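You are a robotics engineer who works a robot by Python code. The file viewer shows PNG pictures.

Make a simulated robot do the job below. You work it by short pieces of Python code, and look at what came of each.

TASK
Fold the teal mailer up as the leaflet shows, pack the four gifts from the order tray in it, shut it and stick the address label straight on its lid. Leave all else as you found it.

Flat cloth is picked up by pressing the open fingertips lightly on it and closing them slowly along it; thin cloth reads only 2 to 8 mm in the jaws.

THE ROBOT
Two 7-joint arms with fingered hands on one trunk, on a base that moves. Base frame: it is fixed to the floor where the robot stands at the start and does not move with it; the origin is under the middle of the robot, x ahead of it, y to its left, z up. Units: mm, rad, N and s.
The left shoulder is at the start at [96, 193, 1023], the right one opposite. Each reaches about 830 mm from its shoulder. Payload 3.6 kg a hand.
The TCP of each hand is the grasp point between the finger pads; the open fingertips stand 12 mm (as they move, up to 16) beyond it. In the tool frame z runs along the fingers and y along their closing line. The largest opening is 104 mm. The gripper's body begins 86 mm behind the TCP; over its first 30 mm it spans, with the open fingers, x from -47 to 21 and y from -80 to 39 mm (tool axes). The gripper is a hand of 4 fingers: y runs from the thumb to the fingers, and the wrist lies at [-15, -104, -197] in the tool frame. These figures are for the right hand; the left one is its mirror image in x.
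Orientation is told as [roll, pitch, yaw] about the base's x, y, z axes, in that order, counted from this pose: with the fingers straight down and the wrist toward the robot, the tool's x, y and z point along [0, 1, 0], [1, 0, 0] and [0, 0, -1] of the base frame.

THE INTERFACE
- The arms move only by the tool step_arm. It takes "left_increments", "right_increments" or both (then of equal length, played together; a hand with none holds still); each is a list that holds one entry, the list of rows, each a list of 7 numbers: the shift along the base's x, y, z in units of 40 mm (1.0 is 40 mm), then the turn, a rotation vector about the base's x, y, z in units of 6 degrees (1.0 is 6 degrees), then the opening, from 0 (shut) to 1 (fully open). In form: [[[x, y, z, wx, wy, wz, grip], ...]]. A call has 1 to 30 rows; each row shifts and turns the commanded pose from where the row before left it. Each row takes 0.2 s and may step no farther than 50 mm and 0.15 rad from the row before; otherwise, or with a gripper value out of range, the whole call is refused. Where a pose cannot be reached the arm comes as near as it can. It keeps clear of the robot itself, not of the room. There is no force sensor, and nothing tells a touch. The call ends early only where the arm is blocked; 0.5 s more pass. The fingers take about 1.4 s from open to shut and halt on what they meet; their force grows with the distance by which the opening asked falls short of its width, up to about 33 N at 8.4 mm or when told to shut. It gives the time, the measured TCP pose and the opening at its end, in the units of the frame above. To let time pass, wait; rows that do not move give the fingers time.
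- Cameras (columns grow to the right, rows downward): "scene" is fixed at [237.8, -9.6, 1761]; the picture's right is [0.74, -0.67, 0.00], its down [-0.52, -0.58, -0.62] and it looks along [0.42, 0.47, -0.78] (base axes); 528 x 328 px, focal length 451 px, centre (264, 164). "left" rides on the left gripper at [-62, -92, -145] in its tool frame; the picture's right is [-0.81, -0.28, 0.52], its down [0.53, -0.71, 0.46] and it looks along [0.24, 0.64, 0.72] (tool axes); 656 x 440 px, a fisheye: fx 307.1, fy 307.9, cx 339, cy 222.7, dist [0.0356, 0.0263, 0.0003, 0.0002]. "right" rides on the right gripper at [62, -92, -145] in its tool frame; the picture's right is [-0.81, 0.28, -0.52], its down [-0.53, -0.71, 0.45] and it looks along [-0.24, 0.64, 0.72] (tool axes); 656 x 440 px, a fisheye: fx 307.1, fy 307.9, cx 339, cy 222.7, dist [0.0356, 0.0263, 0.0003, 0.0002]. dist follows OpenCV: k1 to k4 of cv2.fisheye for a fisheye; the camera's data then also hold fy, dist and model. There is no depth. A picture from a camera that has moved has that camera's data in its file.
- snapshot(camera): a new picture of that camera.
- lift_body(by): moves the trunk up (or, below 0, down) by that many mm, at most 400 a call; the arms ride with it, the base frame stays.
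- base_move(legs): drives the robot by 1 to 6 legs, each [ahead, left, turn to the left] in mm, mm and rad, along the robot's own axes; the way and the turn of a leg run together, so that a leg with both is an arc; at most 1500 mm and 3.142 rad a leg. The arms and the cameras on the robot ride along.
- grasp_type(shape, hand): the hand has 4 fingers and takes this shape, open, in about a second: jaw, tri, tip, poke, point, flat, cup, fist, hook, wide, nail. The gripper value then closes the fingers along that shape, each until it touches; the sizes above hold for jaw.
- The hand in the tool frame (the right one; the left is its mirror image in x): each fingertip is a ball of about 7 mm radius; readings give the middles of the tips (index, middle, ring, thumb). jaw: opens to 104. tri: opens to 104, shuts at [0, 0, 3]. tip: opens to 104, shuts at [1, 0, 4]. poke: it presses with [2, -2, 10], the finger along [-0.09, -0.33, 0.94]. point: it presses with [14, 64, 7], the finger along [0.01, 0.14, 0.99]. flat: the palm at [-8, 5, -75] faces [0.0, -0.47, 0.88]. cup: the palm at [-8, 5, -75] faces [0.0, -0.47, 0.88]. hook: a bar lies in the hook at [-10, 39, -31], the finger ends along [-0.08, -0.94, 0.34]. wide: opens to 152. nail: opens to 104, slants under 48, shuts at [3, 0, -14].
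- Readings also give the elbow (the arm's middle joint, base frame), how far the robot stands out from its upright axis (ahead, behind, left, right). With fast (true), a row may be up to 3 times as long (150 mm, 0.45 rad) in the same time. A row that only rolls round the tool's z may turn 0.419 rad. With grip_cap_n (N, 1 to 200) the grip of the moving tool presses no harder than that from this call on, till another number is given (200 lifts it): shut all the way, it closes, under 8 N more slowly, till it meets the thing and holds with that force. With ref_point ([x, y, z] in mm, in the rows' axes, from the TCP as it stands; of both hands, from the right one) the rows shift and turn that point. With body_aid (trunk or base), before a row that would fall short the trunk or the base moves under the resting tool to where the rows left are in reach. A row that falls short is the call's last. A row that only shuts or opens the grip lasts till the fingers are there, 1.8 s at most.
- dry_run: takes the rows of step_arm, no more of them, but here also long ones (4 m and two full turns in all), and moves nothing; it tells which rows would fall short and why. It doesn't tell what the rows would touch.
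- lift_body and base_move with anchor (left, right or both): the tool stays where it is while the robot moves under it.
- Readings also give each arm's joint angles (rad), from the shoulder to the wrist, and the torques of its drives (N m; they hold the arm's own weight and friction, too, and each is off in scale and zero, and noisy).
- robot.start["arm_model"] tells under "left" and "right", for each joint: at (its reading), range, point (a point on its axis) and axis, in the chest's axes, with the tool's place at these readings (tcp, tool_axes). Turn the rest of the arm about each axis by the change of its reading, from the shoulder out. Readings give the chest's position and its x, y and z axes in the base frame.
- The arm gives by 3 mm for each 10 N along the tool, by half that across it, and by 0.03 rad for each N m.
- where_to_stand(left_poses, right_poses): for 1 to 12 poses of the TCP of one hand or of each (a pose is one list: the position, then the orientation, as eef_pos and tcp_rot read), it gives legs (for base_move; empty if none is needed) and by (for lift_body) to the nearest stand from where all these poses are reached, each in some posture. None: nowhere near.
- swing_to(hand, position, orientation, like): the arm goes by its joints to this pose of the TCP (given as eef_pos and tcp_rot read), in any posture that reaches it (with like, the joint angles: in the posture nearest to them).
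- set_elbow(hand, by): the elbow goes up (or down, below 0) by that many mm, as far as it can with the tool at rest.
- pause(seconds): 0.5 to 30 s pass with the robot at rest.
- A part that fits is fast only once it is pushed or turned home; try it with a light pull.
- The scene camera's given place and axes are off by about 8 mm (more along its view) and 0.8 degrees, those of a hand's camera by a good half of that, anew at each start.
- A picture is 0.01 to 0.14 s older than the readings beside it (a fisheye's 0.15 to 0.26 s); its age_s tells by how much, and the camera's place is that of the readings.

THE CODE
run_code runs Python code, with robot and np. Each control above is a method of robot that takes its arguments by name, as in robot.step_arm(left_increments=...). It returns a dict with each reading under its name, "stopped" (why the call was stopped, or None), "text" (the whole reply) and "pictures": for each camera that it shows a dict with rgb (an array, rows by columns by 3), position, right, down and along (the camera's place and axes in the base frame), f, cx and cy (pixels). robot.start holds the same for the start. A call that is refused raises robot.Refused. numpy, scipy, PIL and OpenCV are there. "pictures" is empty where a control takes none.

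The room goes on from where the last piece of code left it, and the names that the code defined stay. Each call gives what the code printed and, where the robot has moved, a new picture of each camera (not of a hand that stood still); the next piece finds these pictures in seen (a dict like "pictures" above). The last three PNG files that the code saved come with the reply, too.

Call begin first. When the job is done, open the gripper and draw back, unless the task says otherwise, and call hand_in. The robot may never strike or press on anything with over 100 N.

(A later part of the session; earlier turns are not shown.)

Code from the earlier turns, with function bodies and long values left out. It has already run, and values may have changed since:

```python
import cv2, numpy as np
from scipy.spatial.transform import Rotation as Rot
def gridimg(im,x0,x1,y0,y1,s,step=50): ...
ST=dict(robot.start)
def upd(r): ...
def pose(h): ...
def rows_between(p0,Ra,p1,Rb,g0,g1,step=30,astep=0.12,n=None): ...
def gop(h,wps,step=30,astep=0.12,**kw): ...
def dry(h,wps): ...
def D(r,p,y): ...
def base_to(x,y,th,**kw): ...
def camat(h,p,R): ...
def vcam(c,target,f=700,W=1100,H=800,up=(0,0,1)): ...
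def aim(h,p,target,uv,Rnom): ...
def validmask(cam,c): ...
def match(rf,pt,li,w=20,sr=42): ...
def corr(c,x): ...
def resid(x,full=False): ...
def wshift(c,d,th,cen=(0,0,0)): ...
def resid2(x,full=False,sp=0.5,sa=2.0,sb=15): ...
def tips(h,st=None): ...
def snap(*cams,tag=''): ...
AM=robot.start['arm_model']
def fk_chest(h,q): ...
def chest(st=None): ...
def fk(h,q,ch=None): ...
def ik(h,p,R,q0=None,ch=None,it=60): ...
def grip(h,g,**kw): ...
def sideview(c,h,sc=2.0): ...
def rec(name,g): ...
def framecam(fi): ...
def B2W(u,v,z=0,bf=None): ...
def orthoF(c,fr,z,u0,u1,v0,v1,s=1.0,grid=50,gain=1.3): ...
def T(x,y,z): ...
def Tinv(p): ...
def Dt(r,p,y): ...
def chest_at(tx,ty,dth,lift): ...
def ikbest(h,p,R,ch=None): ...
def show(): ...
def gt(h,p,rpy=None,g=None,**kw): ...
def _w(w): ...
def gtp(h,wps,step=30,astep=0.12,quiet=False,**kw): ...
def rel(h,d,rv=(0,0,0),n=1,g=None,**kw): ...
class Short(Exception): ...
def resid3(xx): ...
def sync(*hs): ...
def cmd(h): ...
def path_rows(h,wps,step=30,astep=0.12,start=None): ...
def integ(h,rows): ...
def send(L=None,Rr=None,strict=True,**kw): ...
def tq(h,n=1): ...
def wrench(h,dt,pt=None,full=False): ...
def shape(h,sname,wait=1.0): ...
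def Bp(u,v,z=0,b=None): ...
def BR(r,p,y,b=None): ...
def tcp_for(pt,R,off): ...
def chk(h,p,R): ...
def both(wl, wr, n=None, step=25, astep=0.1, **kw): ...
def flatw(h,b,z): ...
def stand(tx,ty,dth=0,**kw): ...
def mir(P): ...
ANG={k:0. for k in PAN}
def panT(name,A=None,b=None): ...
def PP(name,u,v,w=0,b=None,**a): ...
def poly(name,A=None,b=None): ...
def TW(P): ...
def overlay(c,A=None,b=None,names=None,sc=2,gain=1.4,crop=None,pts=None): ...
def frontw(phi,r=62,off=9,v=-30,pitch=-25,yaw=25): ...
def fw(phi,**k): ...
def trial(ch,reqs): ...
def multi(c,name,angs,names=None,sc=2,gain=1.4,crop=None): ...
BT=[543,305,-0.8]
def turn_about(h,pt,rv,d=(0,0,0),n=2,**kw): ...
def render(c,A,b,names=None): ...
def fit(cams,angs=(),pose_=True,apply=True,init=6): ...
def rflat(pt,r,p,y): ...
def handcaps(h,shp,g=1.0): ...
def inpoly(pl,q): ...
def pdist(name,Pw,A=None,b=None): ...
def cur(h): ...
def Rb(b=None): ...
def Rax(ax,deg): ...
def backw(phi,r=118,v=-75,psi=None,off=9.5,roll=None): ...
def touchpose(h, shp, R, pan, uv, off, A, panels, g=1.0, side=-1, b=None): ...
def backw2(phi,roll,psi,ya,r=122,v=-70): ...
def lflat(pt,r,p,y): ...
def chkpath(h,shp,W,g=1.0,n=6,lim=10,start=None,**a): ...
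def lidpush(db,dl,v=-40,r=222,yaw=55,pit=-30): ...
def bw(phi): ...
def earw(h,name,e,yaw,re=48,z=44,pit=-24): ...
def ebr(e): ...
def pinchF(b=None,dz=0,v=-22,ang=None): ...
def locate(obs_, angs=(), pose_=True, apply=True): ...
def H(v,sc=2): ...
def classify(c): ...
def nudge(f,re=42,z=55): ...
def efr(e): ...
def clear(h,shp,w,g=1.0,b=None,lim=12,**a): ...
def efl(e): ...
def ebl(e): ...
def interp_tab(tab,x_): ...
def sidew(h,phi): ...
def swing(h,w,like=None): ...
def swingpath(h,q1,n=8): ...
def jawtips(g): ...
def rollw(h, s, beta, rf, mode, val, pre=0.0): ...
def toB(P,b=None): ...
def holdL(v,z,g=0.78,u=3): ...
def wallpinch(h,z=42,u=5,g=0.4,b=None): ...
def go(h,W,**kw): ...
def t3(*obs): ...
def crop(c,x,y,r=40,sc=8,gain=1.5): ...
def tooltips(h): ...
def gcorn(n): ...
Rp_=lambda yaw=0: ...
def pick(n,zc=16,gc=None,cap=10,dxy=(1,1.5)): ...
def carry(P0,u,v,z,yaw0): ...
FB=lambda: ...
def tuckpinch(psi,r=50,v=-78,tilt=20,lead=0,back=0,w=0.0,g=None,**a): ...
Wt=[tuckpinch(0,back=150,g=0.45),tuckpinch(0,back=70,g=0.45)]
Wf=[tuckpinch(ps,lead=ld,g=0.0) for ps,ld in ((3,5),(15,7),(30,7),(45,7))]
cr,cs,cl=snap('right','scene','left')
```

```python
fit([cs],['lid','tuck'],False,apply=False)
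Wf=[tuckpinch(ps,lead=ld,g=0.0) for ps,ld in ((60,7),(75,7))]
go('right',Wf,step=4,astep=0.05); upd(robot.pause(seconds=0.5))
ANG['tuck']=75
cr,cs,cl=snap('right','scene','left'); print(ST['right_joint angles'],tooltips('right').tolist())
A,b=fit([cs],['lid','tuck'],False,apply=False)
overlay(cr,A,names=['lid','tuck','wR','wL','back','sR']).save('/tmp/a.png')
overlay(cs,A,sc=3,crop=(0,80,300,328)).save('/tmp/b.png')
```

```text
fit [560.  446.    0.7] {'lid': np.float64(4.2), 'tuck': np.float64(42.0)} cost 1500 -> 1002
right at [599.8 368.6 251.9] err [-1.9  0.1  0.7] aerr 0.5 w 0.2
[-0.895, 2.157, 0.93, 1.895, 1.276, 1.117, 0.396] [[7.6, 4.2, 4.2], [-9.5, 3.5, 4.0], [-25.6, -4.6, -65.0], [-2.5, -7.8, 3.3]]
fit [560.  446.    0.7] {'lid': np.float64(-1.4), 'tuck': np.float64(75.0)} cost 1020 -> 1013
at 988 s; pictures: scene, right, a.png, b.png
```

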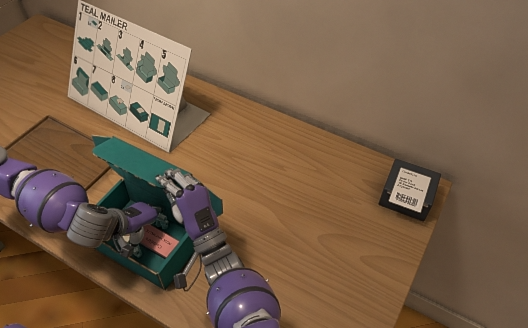

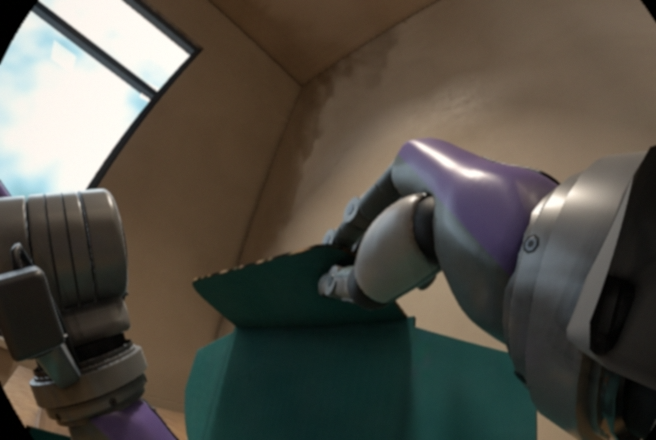

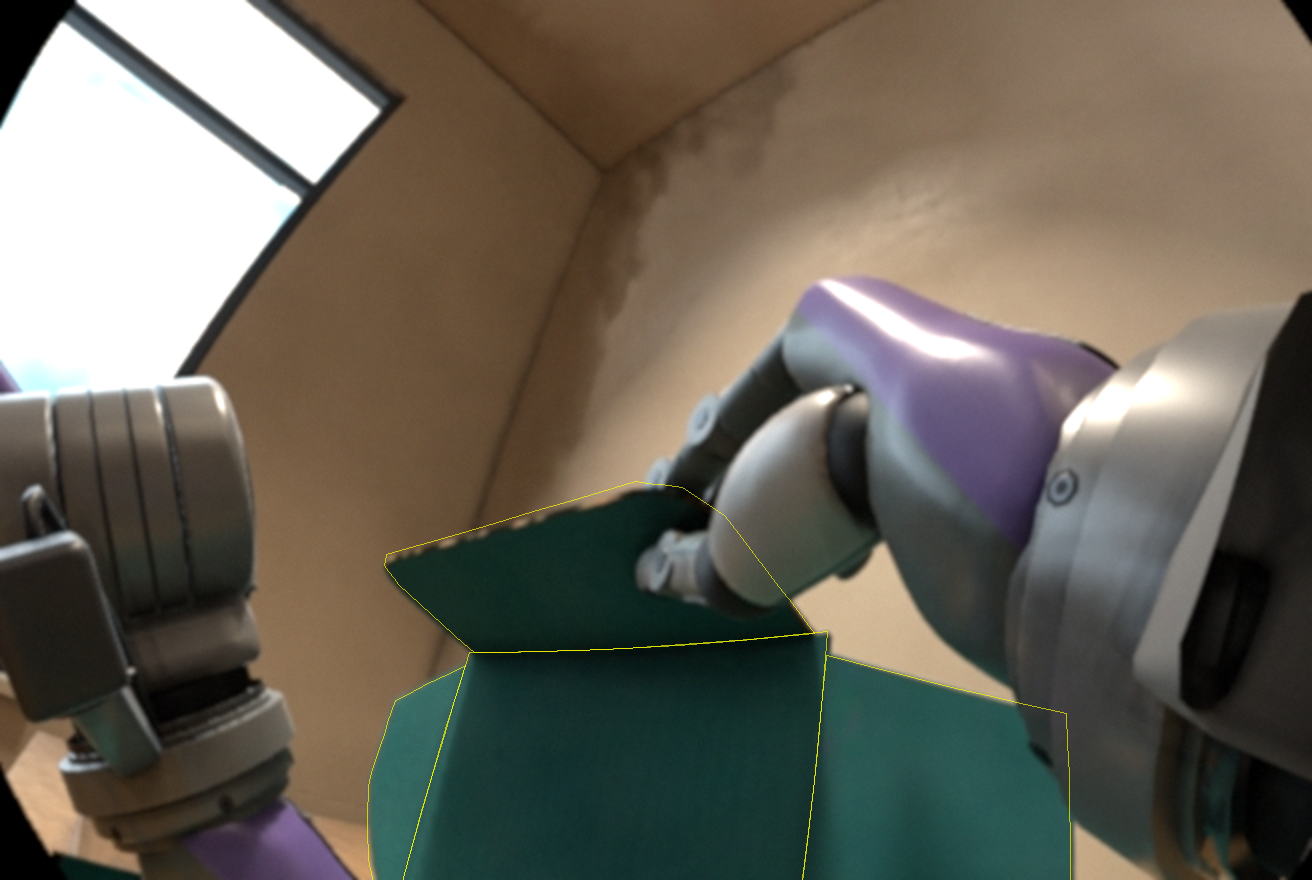

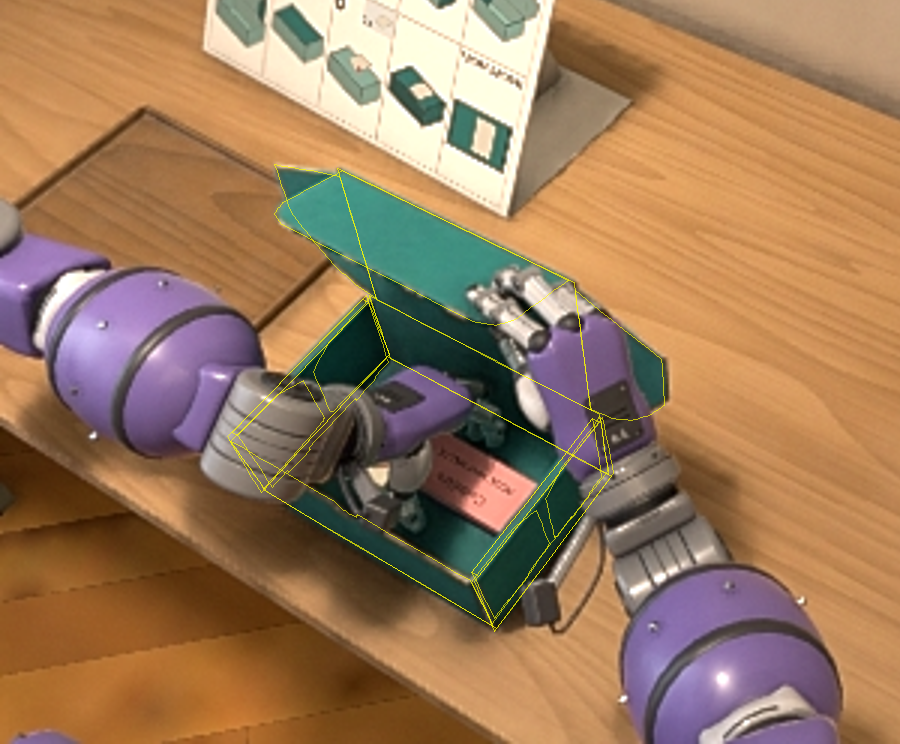

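```python
Wf=[tuckpinch(ps,lead=ld,g=0.0) for ps,ld in ((90,5),(103,3))]
print(clear('right','jaw',Wf[-1],0.05,tuck=103,lim=25))
go('right',Wf,step=4,astep=0.05); upd(robot.pause(seconds=3))
ANG['tuck']=103
cr,cs=snap('right','scene')
A,b=fit([cs],['lid','tuck'],False,apply=False)
overlay(cr,A,names=['lid','tuck','wR','wL','back','sR']).save('/tmp/a.png')
go('right',[tuckpinch(86,lead=0,g=0.0)],step=4,astep=0.05)
grip('right',0.4); upd(robot.pause(seconds=0.5))
go('right',[tuckpinch(84,back=60,g=0.4),tuckpinch(75,back=130,g=0.4)],step=12); upd(robot.pause(seconds=0.5))
ANG['tuck']=82
cr,cs=snap('right','scene')
A,b=fit([cs],['lid','tuck'],False,apply=True)
overlay(cr,names=['lid','tuck','wR','wL','back','sR']).save('/tmp/b.png')
overlay(cs,sc=3,crop=(0,80,300,328)).save('/tmp/c.png')
```

```text
{'lid': '18 ring', 'tuck': '-1 index'}
right at [599.7 368.  227.7] err [-0.1 -0.4  0.6] aerr 0.7 w 0.2
fit [560.  446.    0.7] {'lid': np.float64(-2.1), 'tuck': np.float64(102.2)} cost 977 -> 973
right at [600.1 368.1 242.5] err [ 0.5 -0.3  0.6] aerr 0.2 w 0.2
right at [558.3 244.7 265.1] err [-2.8 -1.2 -0.4] aerr 0.3 w 41.5
fit [560.  446.    0.7] {'lid': np.float64(-1.8), 'tuck': np.float64(76.0)} cost 1052 -> 1021
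at 1000 s; pictures: scene, right, a.png, b.png, c.png
```

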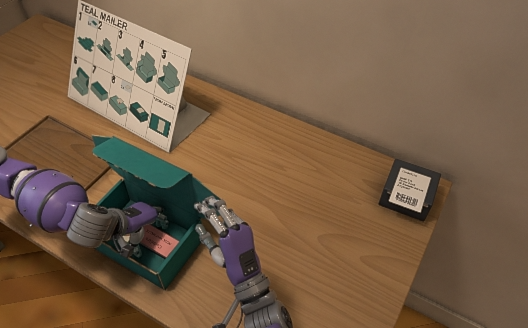

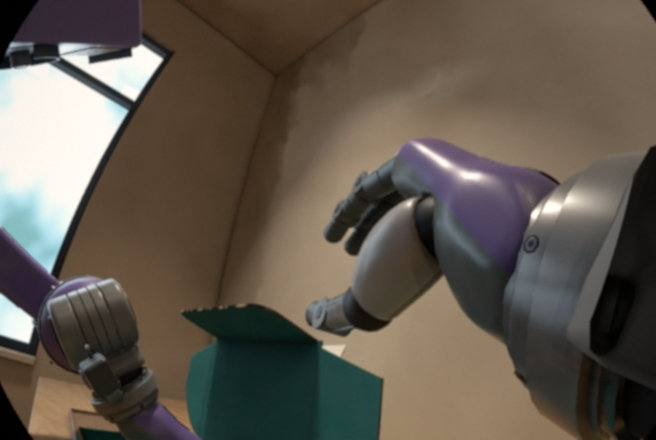

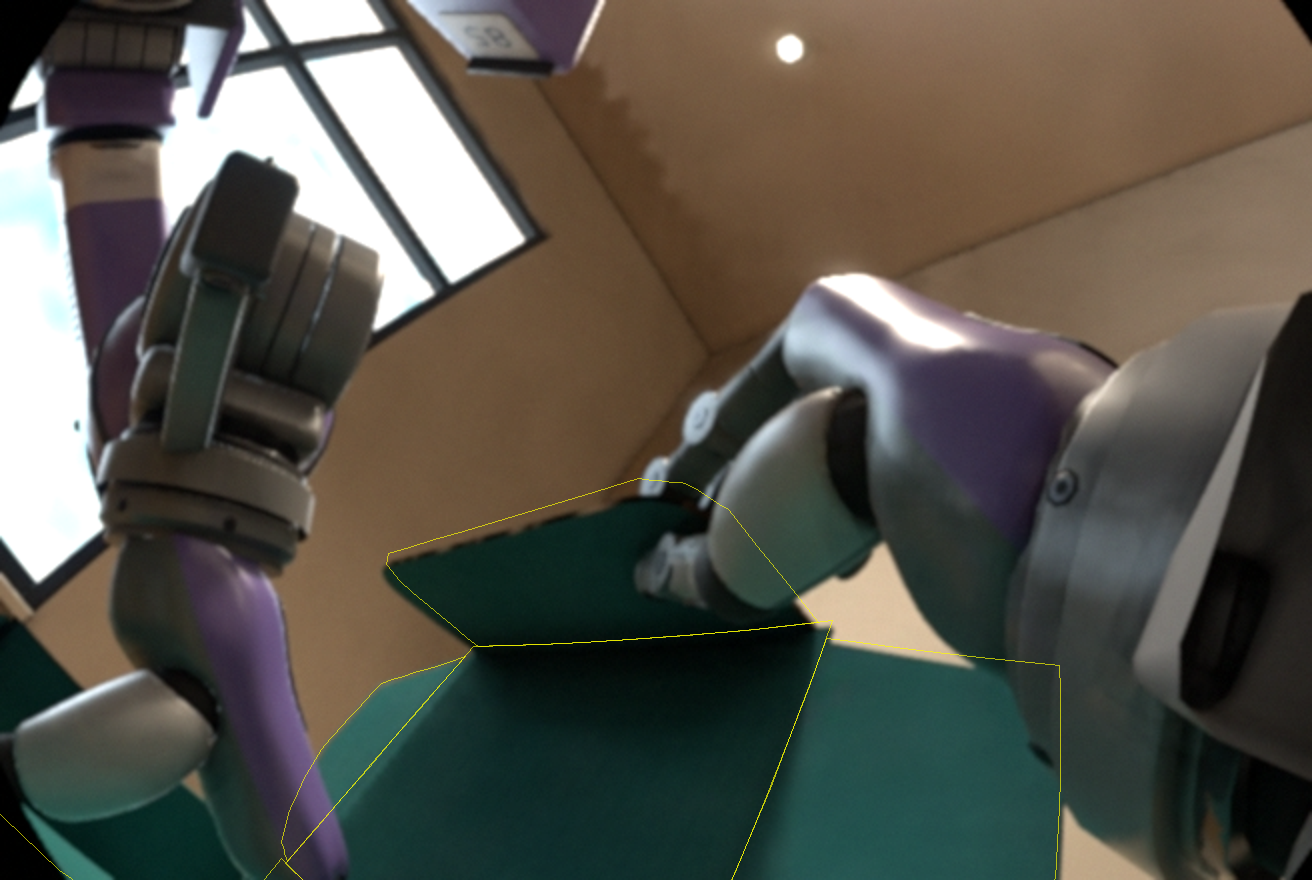

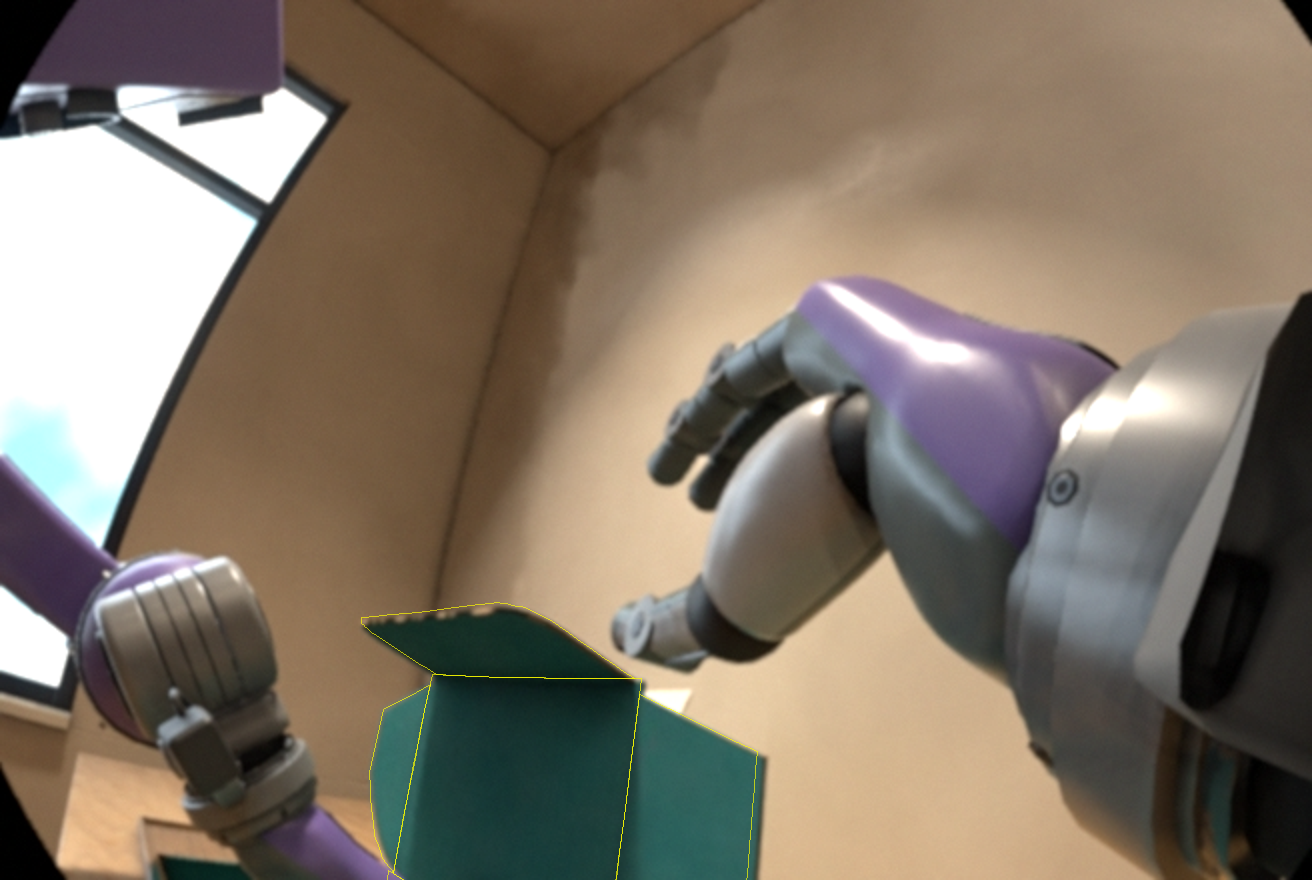

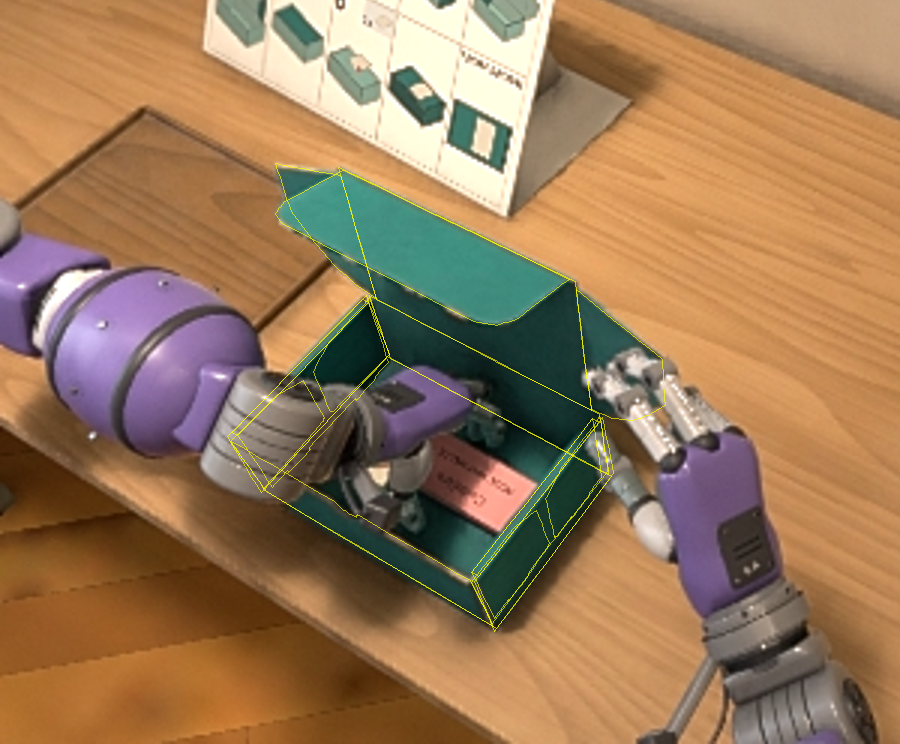

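```python
def wingpinch(h,phi,alpha=None,s=92,d=55,tau=30,lead=8,back=0,side=0,g=None):
    sv=1 if h=='left' else -1; S='wL' if sv>0 else 'wR'
    A=dict(ANG); A[S]=phi
    if alpha is not None: A['lid']=alpha+90-A['back']
    Rp,tp=panT(S,A,BT); t=np.radians(tau)
    z=np.array([-np.sin(t),-sv*np.cos(t),0]); y=np.array([0,0,1.]); Rl=np.array([np.cross(y,z),y,z]).T
    Rl=Rot.from_rotvec([sv*np.radians(lead),0,0]).as_matrix()@Rl
    R=Rp@Rl; p=Rp@(np.array([161+s,sv*(107+d),side])-z*back)+tp
    return (p,R,g)
def AA(phi,alpha): return dict(wL=phi,wR=phi,lid=alpha+90-ANG['back'])
a0=ANG['lid']+ANG['back']-90
for tau in (25,35,45):
    print('tau',tau)
    for phi,al,ld in ((0,a0,18),(45,a0,10),(92,a0,4),(92,25,4),(92,35,4),(92,42,4)):
        w=wingpinch('right',phi,al,tau=tau,lead=ld); ww=_w(w); q,e,a,mg=ikbest('right',ww[0],ww[1])
        print('  ',phi,round(al),toB(w[0]).round(),round(e),round(a),round(mg,2),clear('right','tri',w,0.05,lim=14,**AA(phi,al)))
```

```text
tau 25
   0 -4 [  85. -162.  178.] 0 0 0.08 {'wR': '-4 middle'}
   45 -4 [  46. -146.  181.] 0 0 0.59 {'wR': '-3 middle'}
   92 -4 [  30. -105.  182.] 0 0 0.04 {'wR': '-2 middle'}
   92 25 [ -10. -105.  147.] 5 1 0.02 {'wR': '-2 middle'}
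   92 35 [ -19. -105.  130.] 0 0 0.02 {'front': '11 thumb', 'eFR': '12 thumb', 'wR': '-2 middle', 'sR': '9 thumb', 'pR': '11 thumb', 'iR': '13 thumb'}
   92 42 [ -24. -105.  118.] 0 0 0.22 {'front': '-2 thumb', 'eFR': '-2 thumb', 'wR': '-2 middle', 'sR': '-5 thumb', 'pR': '-3 thumb', 'iR': '1 thumb'}
tau 35
   0 -4 [  85. -162.  178.] 0 0 0.05 {'wR': '-4 middle'}
   45 -4 [  46. -146.  181.] 0 0 0.65 {'wR': '-3 middle'}
   92 -4 [  30. -105.  182.] 0 0 0.11 {'wR': '-2 middle', 'tuck': '11 ring'}
   92 25 [ -10. -105.  147.] 17 3 0.02 {'wR': '-2 middle', 'tuck': '11 ring'}
   92 35 [ -19. -105.  130.] 1 0 0.02 {'wR': '-2 middle', 'tuck': '11 ring'}
   92 42 [ -24. -105.  118.] 0 0 0.11 {'front': '5 thumb', 'eFR': '7 thumb', 'wR': '-2 middle', 'tuck': '11 ring', 'sR': '3 thumb', 'pR': '5 thumb', 'iR': '8 thumb'}
tau 45
   0 -4 [  85. -162.  178.] 0 0 0.02 {'wR': '-5 middle'}
   45 -4 [  46. -146.  181.] 0 0 0.56 {'wR': '-3 middle'}
   92 -4 [  30. -105.  182.] 0 0 0.21 {'wR': '-2 middle', 'tuck': '0 ring'}
   92 25 [ -10. -105.  147.] 23 4 0.02 {'wR': '-2 middle', 'tuck': '0 ring'}
   92 35 [ -19. -105.  130.] 14 3 0.02 {'wR': '-2 middle', 'tuck': '0 ring'}
   92 42 [ -24. -105.  118.] 1 0 0.02 {'wR': '-2 middle', 'tuck': '0 ring', 'sR': '13 thumb', 'pR': '13 thumb'}
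at 1000 s; pictures: none, as the robot has not moved
```

```python
WL=[holdL(-12,25),holdL(-12,55),(Bp(-5,0,110),BR(0,-5,0),0.7),(Bp(-25,80,125),BR(0,-12,-25),0.6),(Bp(-25,200,150),BR(0,-25,-50),0.6)]
chkpath('left','jaw',WL,0.78,lim=15)
go('left',WL[:1],step=6); go('left',WL[1:],step=16)
print(ST['chest position'],ST['chest axes'],ST['trunk travel left (down, up)'], ST['left_joint angles'],ST['right_joint angles'])
```

```text
seg 0 {'base': '2 middle', 'back': '6 middle', 'table': '4 middle'}
  seg 1 {'back': '10 index', 'lid': '11 ring'}
  seg 2 {'lid': '13 index'}
left at [563.8 432.1  24.5] err [ 0.7 -1.9 -0.5] aerr 0.2 w 81.5
left at [534.9 645.8 150.7] err [2.2 0.1 0.7] aerr 0.3 w 62.3
[23.9, 464.2, 1102.9] [[0.8066, 0.2288, -0.5451], [-0.2729, 0.962, 0.0], [0.5244, 0.1488, 0.8384]] [-323.0, 213.0] [1.848, 1.609, -1.381, 2.267, 1.932, -0.442, -0.48] [-0.611, 1.777, 0.688, 1.934, 0.99, 1.107, 0.822]
at 1006 s; pictures: scene, left
```

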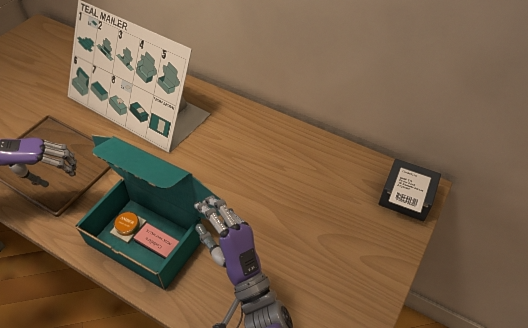

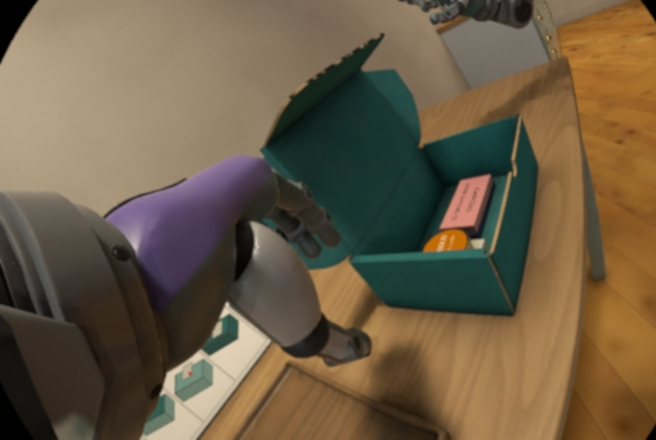

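```python
seq=[(0,a0,18,60),(0,a0,18,0),(25,a0,14,0),(45,a0,10,0),(70,a0,6,0),(92,a0,4,0),(92,15,4,0),(92,28,4,0),(92,38,4,0),(90,36,0,70)]
def chain(h,Ws,ch,q0):
    q=np.array(q0,float); out=[]; lim=np.array(AM[h]['range'])
    for w in Ws:
        ww=_w(w); q,e,a=ik(h,ww[0],ww[1],q,ch); out.append((q.copy(),e,a))
    return out
for tx,lift in ((85,70),(60,170),(85,170),(85,220),(60,120),(40,120),(100,240)):
    ch=chest_at(tx,446,0,lift); Ws=[wingpinch('right',ph,al,tau=36,lead=ld,back=bk) for ph,al,ld,bk in seq]
    sh=fk('right',np.zeros(7),ch)[2][1]
    print(tx,lift,[int(np.linalg.norm(_w(w)[0]+_w(w)[1]@[-15,-104,-197]-sh)) for w in Ws], trial(ch,[('right',w) for w in Ws[::3]]))
```

```text
85 70 [574, 556, 471, 402, 320, 268, 215, 220, 247, 198] ['0/0/0.07', '0/0/0.45', '24/4/0.02', '23/7/0.02']
60 170 [620, 609, 524, 456, 376, 326, 300, 320, 352, 307] ['9/3/0.02', '0/0/0.90', '0/0/0.22', '0/0/0.02']
85 170 [596, 585, 501, 433, 352, 302, 280, 303, 338, 295] ['0/0/0.02', '0/0/0.78', '0/0/0.14', '0/0/0.20']
85 220 [616, 608, 524, 458, 380, 332, 321, 350, 387, 346] ['7/2/0.02', '0/0/0.78', '0/0/0.30', '0/0/0.40']
60 120 [607, 593, 507, 438, 357, 306, 266, 278, 307, 259] ['4/2/0.02', '0/0/0.81', '0/0/0.02', '0/0/0.02']
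40 120 [626, 612, 526, 458, 376, 326, 284, 293, 320, 270] ['12/4/0.02', '0/0/0.90', '0/0/0.16', '0/0/0.02']
100 240 [612, 605, 523, 457, 380, 333, 329, 361, 400, 361] ['5/1/0.02', '0/0/0.90', '0/0/0.33', '0/0/0.46']
at 1006 s; pictures: none, as the robot has not moved
```

```python
go('right',[(np.array([560,190,220.]),D(0,-50,70),0.5)],step=20)
go('left',[(np.array([545,700,150.]),D(0,-30,-60),0.5)],step=20)
upd(robot.lift_body(by=120)); sync('left','right')
stand(107,446,0)
shape('left','tri')
print(cur('left')[0],cur('right')[0],Tinv(np.array(ST['chest position'])))
cs=snap('scene'); fit([cs],['lid','tuck'],True)
a0=ANG['lid']+ANG['back']-90
def WPs(h,seq,g=0.0,**k): return [wingpinch(h,ph,al,tau=36,lead=ld,back=bk,g=g,**k) for ph,al,ld,bk in seq]
pre=[(0,a0,40,110),(0,a0,22,55)]
seq=[(0,a0,20,0),(25,a0,14,0),(45,a0,10,0),(70,a0,6,0),(92,a0,4,0),(92,15,4,0),(92,28,4,0),(92,38,4,0),(90,36,0,70)]
for h in ('left','right'):
    print(h,ST[h+'_joint angles']); chkpath(h,'tri',WPs(h,pre+seq[:1],g=0.45),0.5,lim=20)
    print(dry(h,[_w(w) for w in WPs(h,pre+seq)])[:400])
```

```text
right at [559.3 190.  221.2] err [-0.7  0.   1.2] aerr 0.4 w 51.6
left at [546.6 698.9 150.6] err [ 1.6 -1.1  0.6] aerr 0.3 w 51.5
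base [-20.1, 460.2, 0.276] [512.0, 260.0, 571.0, 557.0]
[569.6 706.6 269.3] [582.5 196.8 339.7] [151.5 445.8 438.2]
fit [560.  446.4   0.7] {'lid': np.float64(-1.8), 'tuck': np.float64(76.0)} cost 1170 -> 1169
left [1.452, 1.534, -1.143, 1.883, 2.599, -0.733, -1.262]
  seg 2 {'wL': '2 ring'}
every row is in reach
left fingertips at the last pose, as now bent (base frame): [[317.0, 609.0, 899.0], [319.0, 606.0, 916.0], [243.0, 652.0, 932.0], [282.0, 718.0, 907.0]]
right [-0.227, 1.894, 0.278, 1.679, 0.422, 1.042, 1.119]
  seg 1 {'wR': '17 middle'}
  seg 2 {'wR': '2 ring'}
right hand would fall short: row 10, 11 (row 10: joint 1, 2 at its end (1 is at the shoulder); short by 18.0 mm and 0.157 rad; another posture of the arm reaches the last pose; with body_aid the robot looks for a place from which the rows are in reach)
right fingertips at the last pose, as now bent (base frame): [[354.0, 489.0, 898.0], [354.0, 489.0, 916.0], [309.0, 434.0, 932.0], [372.0, 425.0, 9
at 1016 s; pictures: scene, right, left
```

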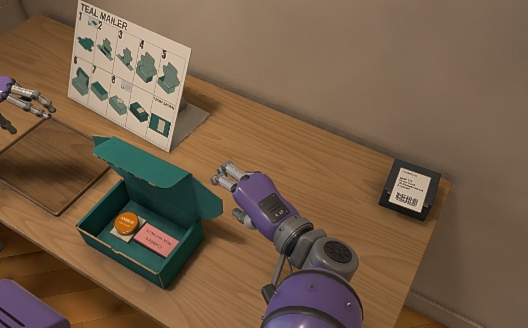

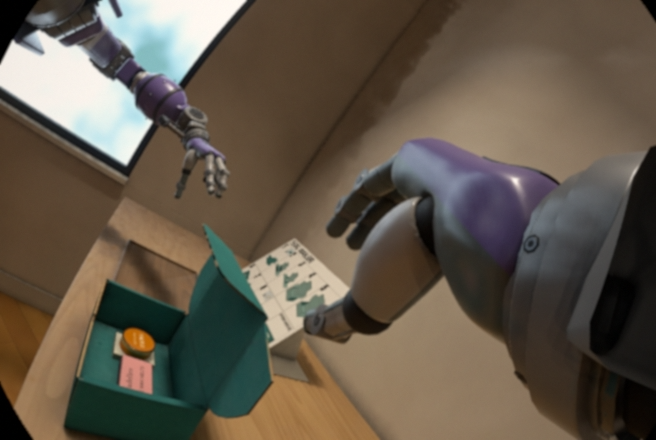

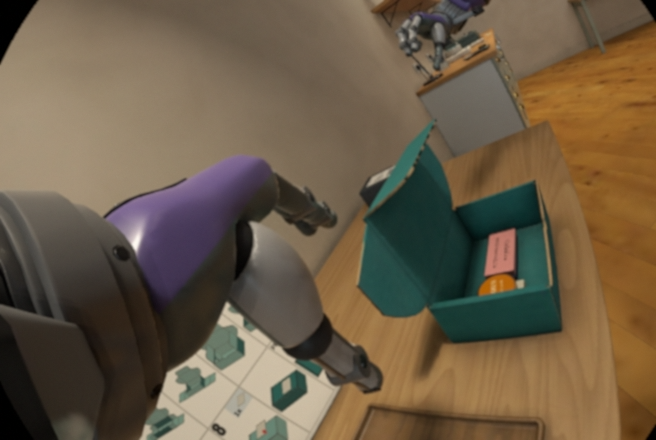

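```python
go('right',[(np.array([520,60,340.]),D(0,-45,55),0.5)],step=25)
tgt=(np.array([540,90,300.]),D(0,-35,50)); ww=_w(tgt)
q,e,a=ik('right',ww[0],ww[1],np.array([1.2,1.3,-0.9,1.8,2.3,-0.8,-1.0])); print(ST['right_joint angles'],q.round(2),e,a); swingpath('right',q,12)
```

```text
right at [520.3  59.1 339.9] err [ 0.3 -0.9 -0.1] aerr 0.3 w 51.4
[0.667, 1.97, -0.771, 1.658, 0.466, 1.166, 1.073] [ 1.8  1.8 -1.5  1.8  2.8 -0.8 -1.4] 0.04463138959883974 0.03438667680117548
    [564. 102. 429.] [164. -42. 534.]
    [601.  59. 460.] [155. -45. 526.]
    [630.   9. 477.] [146. -47. 518.]
    [650. -42. 478.] [140. -49. 509.]
    [663. -85. 461.] [135. -51. 499.]
    [ 671. -112.  430.] [131. -52. 490.]
    [ 675. -116.  390.] [129. -54. 480.]
    [675. -95. 352.] [128. -55. 471.]
    [670. -50. 325.] [128. -56. 462.]
    [657.  12. 318.] [130. -57. 453.]
    [633.  79. 335.] [133. -58. 446.]
    [598. 141. 377.] [137. -59. 439.]
at 1019 s; pictures: scene, right
```

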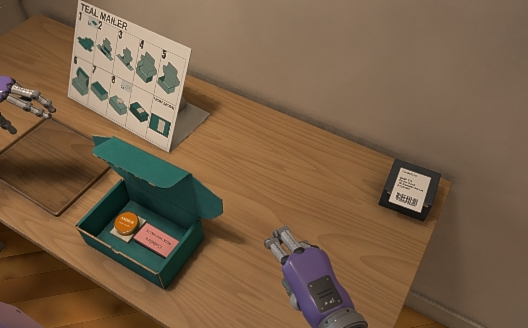

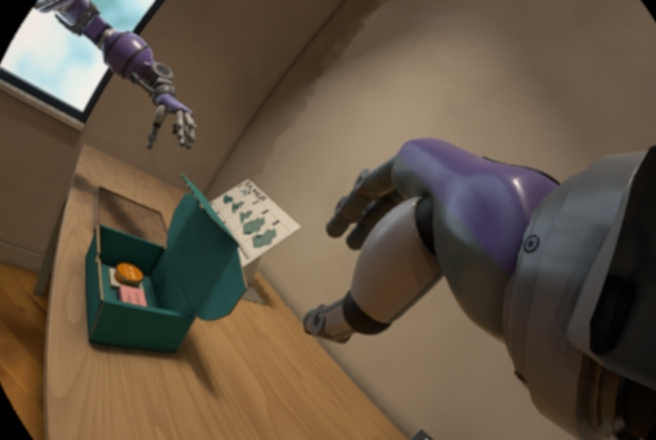

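```python
def WPs(h,seq,g=0.0,tau=33,s=97,d=57): return [wingpinch(h,ph,al,tau=tau,s=s,d=d,lead=ld,back=bk,g=g) for ph,al,ld,bk in seq]
pre=[(0,a0,40,110),(0,a0,22,55)]
seq=[(0,a0,20,0),(12,a0,17,0),(25,a0,14,0),(45,a0,10,0),(70,a0,6,0),(92,a0,4,0),(92,15,4,0),(92,28,4,0),(92,38,4,0),(90,36,0,70)]
for h in ('left','right'):
    chkpath(h,'tri',WPs(h,pre+seq[:1],g=0.45),0.5,lim=20)
    print(dry(h,[_w(w) for w in WPs(h,pre+seq)])[:300])
for (ph,al,ld,bk),w in zip(seq,WPs('right',seq)): print(ph,round(al),clear('right','tri',w,0.05 if bk==0 else 0.35,lim=14,**AA(ph,al)))
```

```text
seg 2 {'wL': '8 ring'}
every row is in reach
left fingertips at the last pose, as now bent (base frame): [[314.0, 608.0, 898.0], [314.0, 604.0, 916.0], [238.0, 650.0, 929.0], [277.0, 717.0, 907.0]]
  seg 2 {'wR': '8 ring'}
every row is in reach
right fingertips at the last pose, as now bent (base frame): [[350.0, 488.0, 898.0], [349.0, 487.0, 916.0], [303.0, 432.0, 929.0], [367.0, 423.0, 908.0]]
0 -4 {'wR': '-5 middle'}
12 -4 {'wR': '-4 middle'}
25 -4 {'wR': '-4 middle'}
45 -4 {'wR': '-3 middle'}
70 -4 {'wR': '-2 middle'}
92 -4 {'wR': '-2 middle', 'tuck': '11 ring'}
92 15 {'wR': '-2 middle', 'tuck': '11 ring'}
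92 28 {'wR': '-2 middle', 'tuck': '11 ring'}
92 38 {'wR': '-2 middle', 'tuck': '11 ring'}
90 36 {}
at 1022 s; pictures: scene
```

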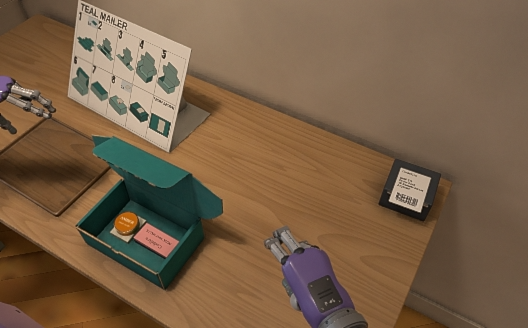

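```python
both(WPs('left',pre,g=0.45),WPs('right',pre,g=0.45),step=18,astep=0.08); upd(robot.pause(seconds=0.5))
cl,cr,cs=snap('left','right','scene')
nm=['lid','tuck','wR','wL','back','sR','sL','front']
overlay(cl,names=nm).save('/tmp/a.png'); overlay(cr,names=nm).save('/tmp/b.png')
print(ST['left_joint angles'],ST['right_joint angles'])
```

```text
left at [645.7 657.6 212.6] err [ 1.4  0.1 -0.5] w 47.8
right at [647.9 241.2 212.4] err [-1.4  3.9 -0.7] w 47.2
[1.611, 0.771, -1.117, 0.899, 2.365, -1.817, -2.861] [1.496, 0.648, -0.735, 0.843, -1.061, 1.962, 0.351]
at 1030 s; pictures: scene, right, left, a.png, b.png
```

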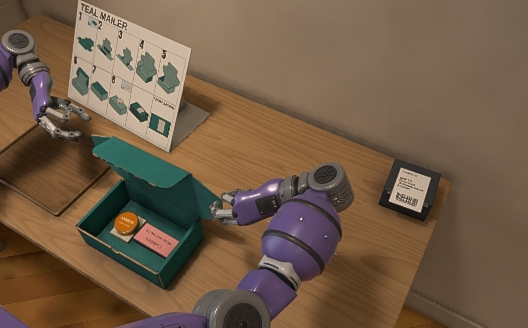

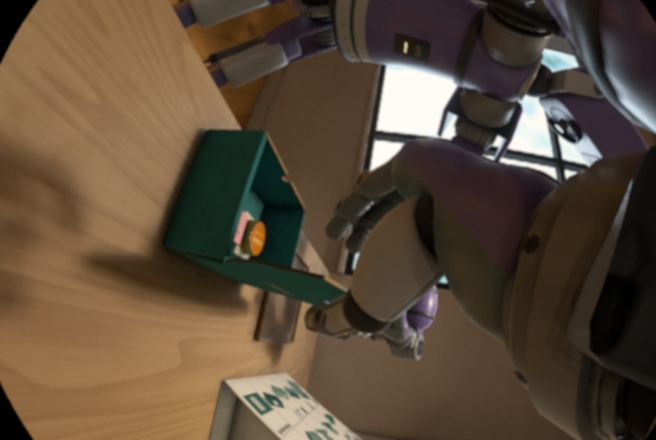

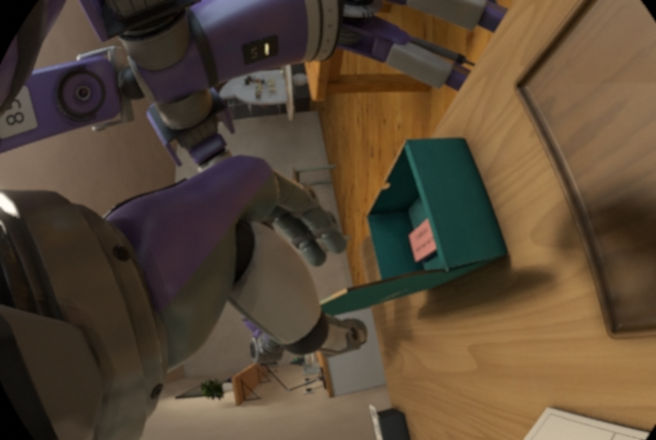

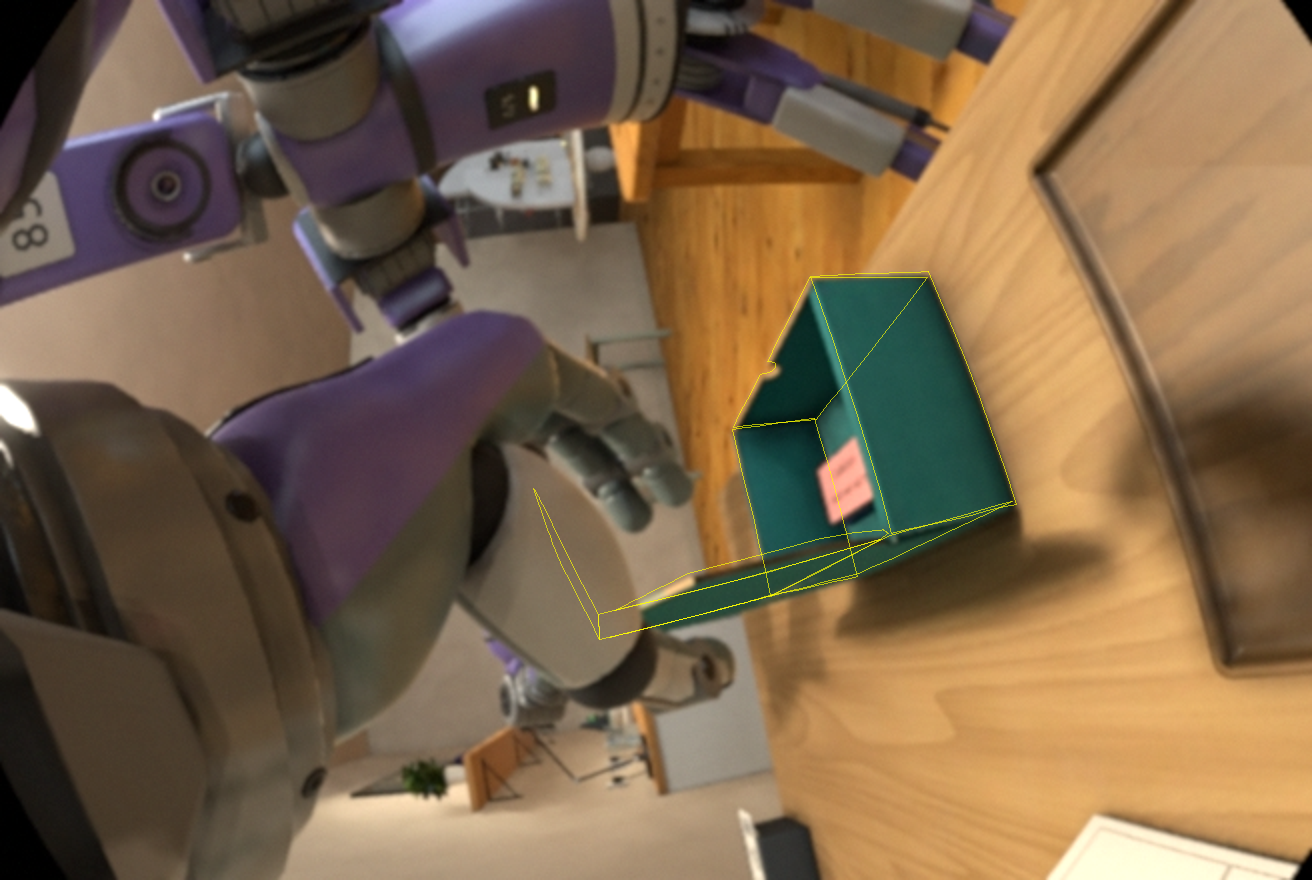

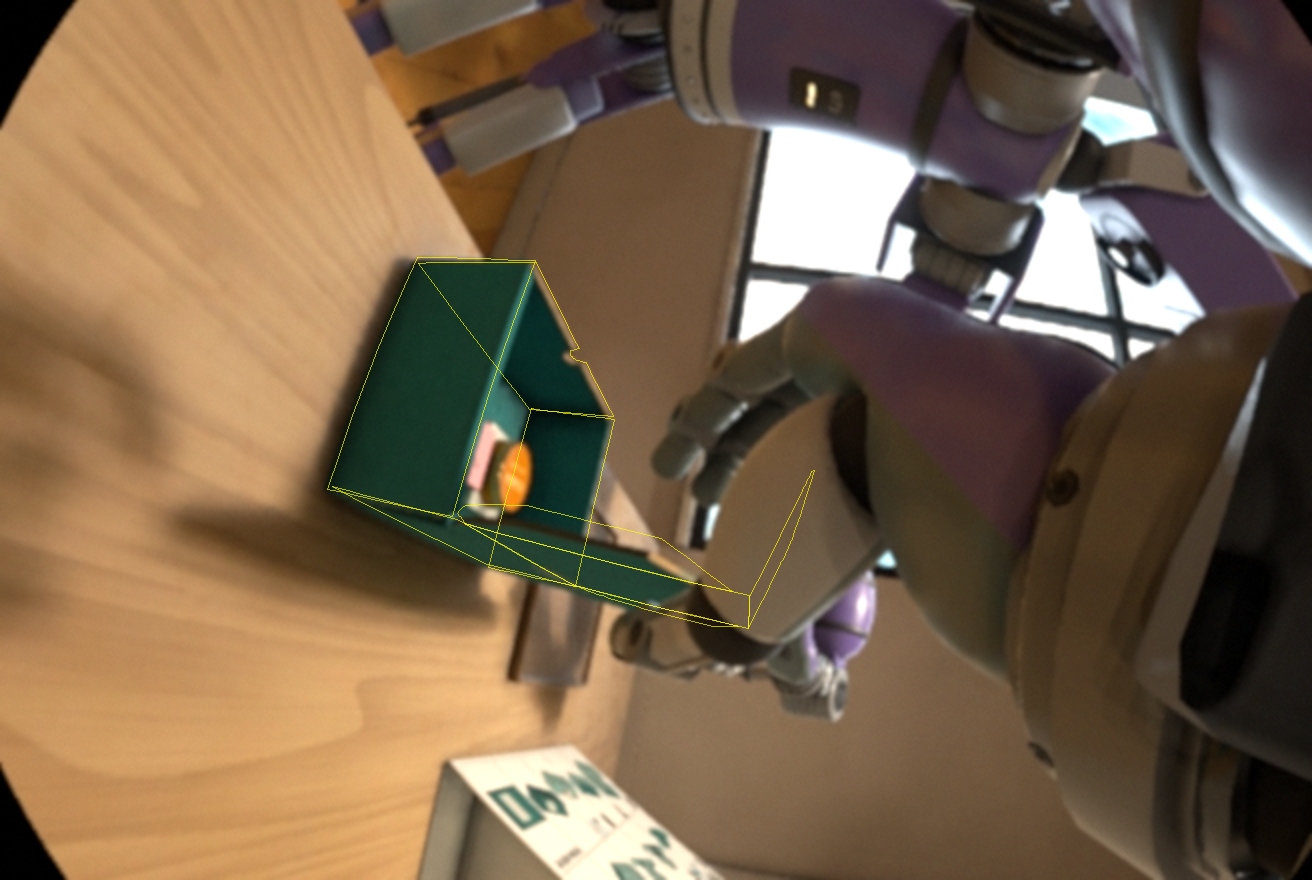

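```python
ANG['wR']=0
for h in ('left','right'): print(dry(h,[_w(w) for w in WPs(h,seq)])[:120])
both(WPs('left',seq[:1],g=0.45),WPs('right',seq[:1],g=0.45),step=8)
rows=[[0,0,0,0,0,0,0.0]]; send(rows,rows,grip_cap_n=25); upd(robot.pause(seconds=0.6))
print(tooltips('left').tolist(),tooltips('right').tolist())
both(WPs('left',seq[1:4]),WPs('right',seq[1:4]),step=4,astep=0.05); upd(robot.pause(seconds=0.5))
ANG.update(wL=45,wR=45)
cl,cr,cs=snap('left','right','scene')
A,b=fit([cs],['lid','wL','wR'],True,apply=False)
overlay(cl,names=nm).save('/tmp/a.png'); overlay(cr,names=nm).save('/tmp/b.png'); overlay(cs,A,b,sc=3,crop=(0,80,300,328)).save('/tmp/c.png')
print(ST['left_joint angles'],ST['right_joint angles'])
```

```text
every row is in reach
left fingertips at the last pose, as now bent (base frame): [[306.0, 632.0, 897.0], [305.0, 632.0,
every row is in reach
right fingertips at the last pose, as now bent (base frame): [[349.0, 486.0, 898.0], [349.0, 485.0
left at [642.9 611.2 180.4] err [ 0.  -0.2 -2.8] w 47.8
right at [646.7 284.9 180.3] err [-0.1  1.6 -2.9] w 47.2
[[-3.6, 3.7, 3.2], [7.2, 5.9, 3.0], [25.0, -4.6, -64.8], [2.3, -8.0, 1.8]] [[13.3, 2.8, 2.3], [-9.5, 5.9, 2.4], [-24.6, -5.1, -65.4], [0.1, -7.6, 2.6]]
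left at [604.4 592.9 183.2] err [ 1.6 -1.2 -2.7] w 1.0
right at [606.4 299.5 184.8] err [ 0.1 -0.1 -1.1] w 0.1
fit [559.2 448.2  -1.1] {'lid': np.float64(-1.8), 'wL': np.float64(44.2), 'wR': np.float64(51.0)} cost 1311 -> 1215
[1.286, 1.154, -1.072, 1.831, 2.265, -0.805, -2.337] [1.004, 1.0, -0.648, 1.798, -1.101, 1.012, 0.927]
at 1039 s; pictures: scene, right, left, a.png, b.png, c.png
```

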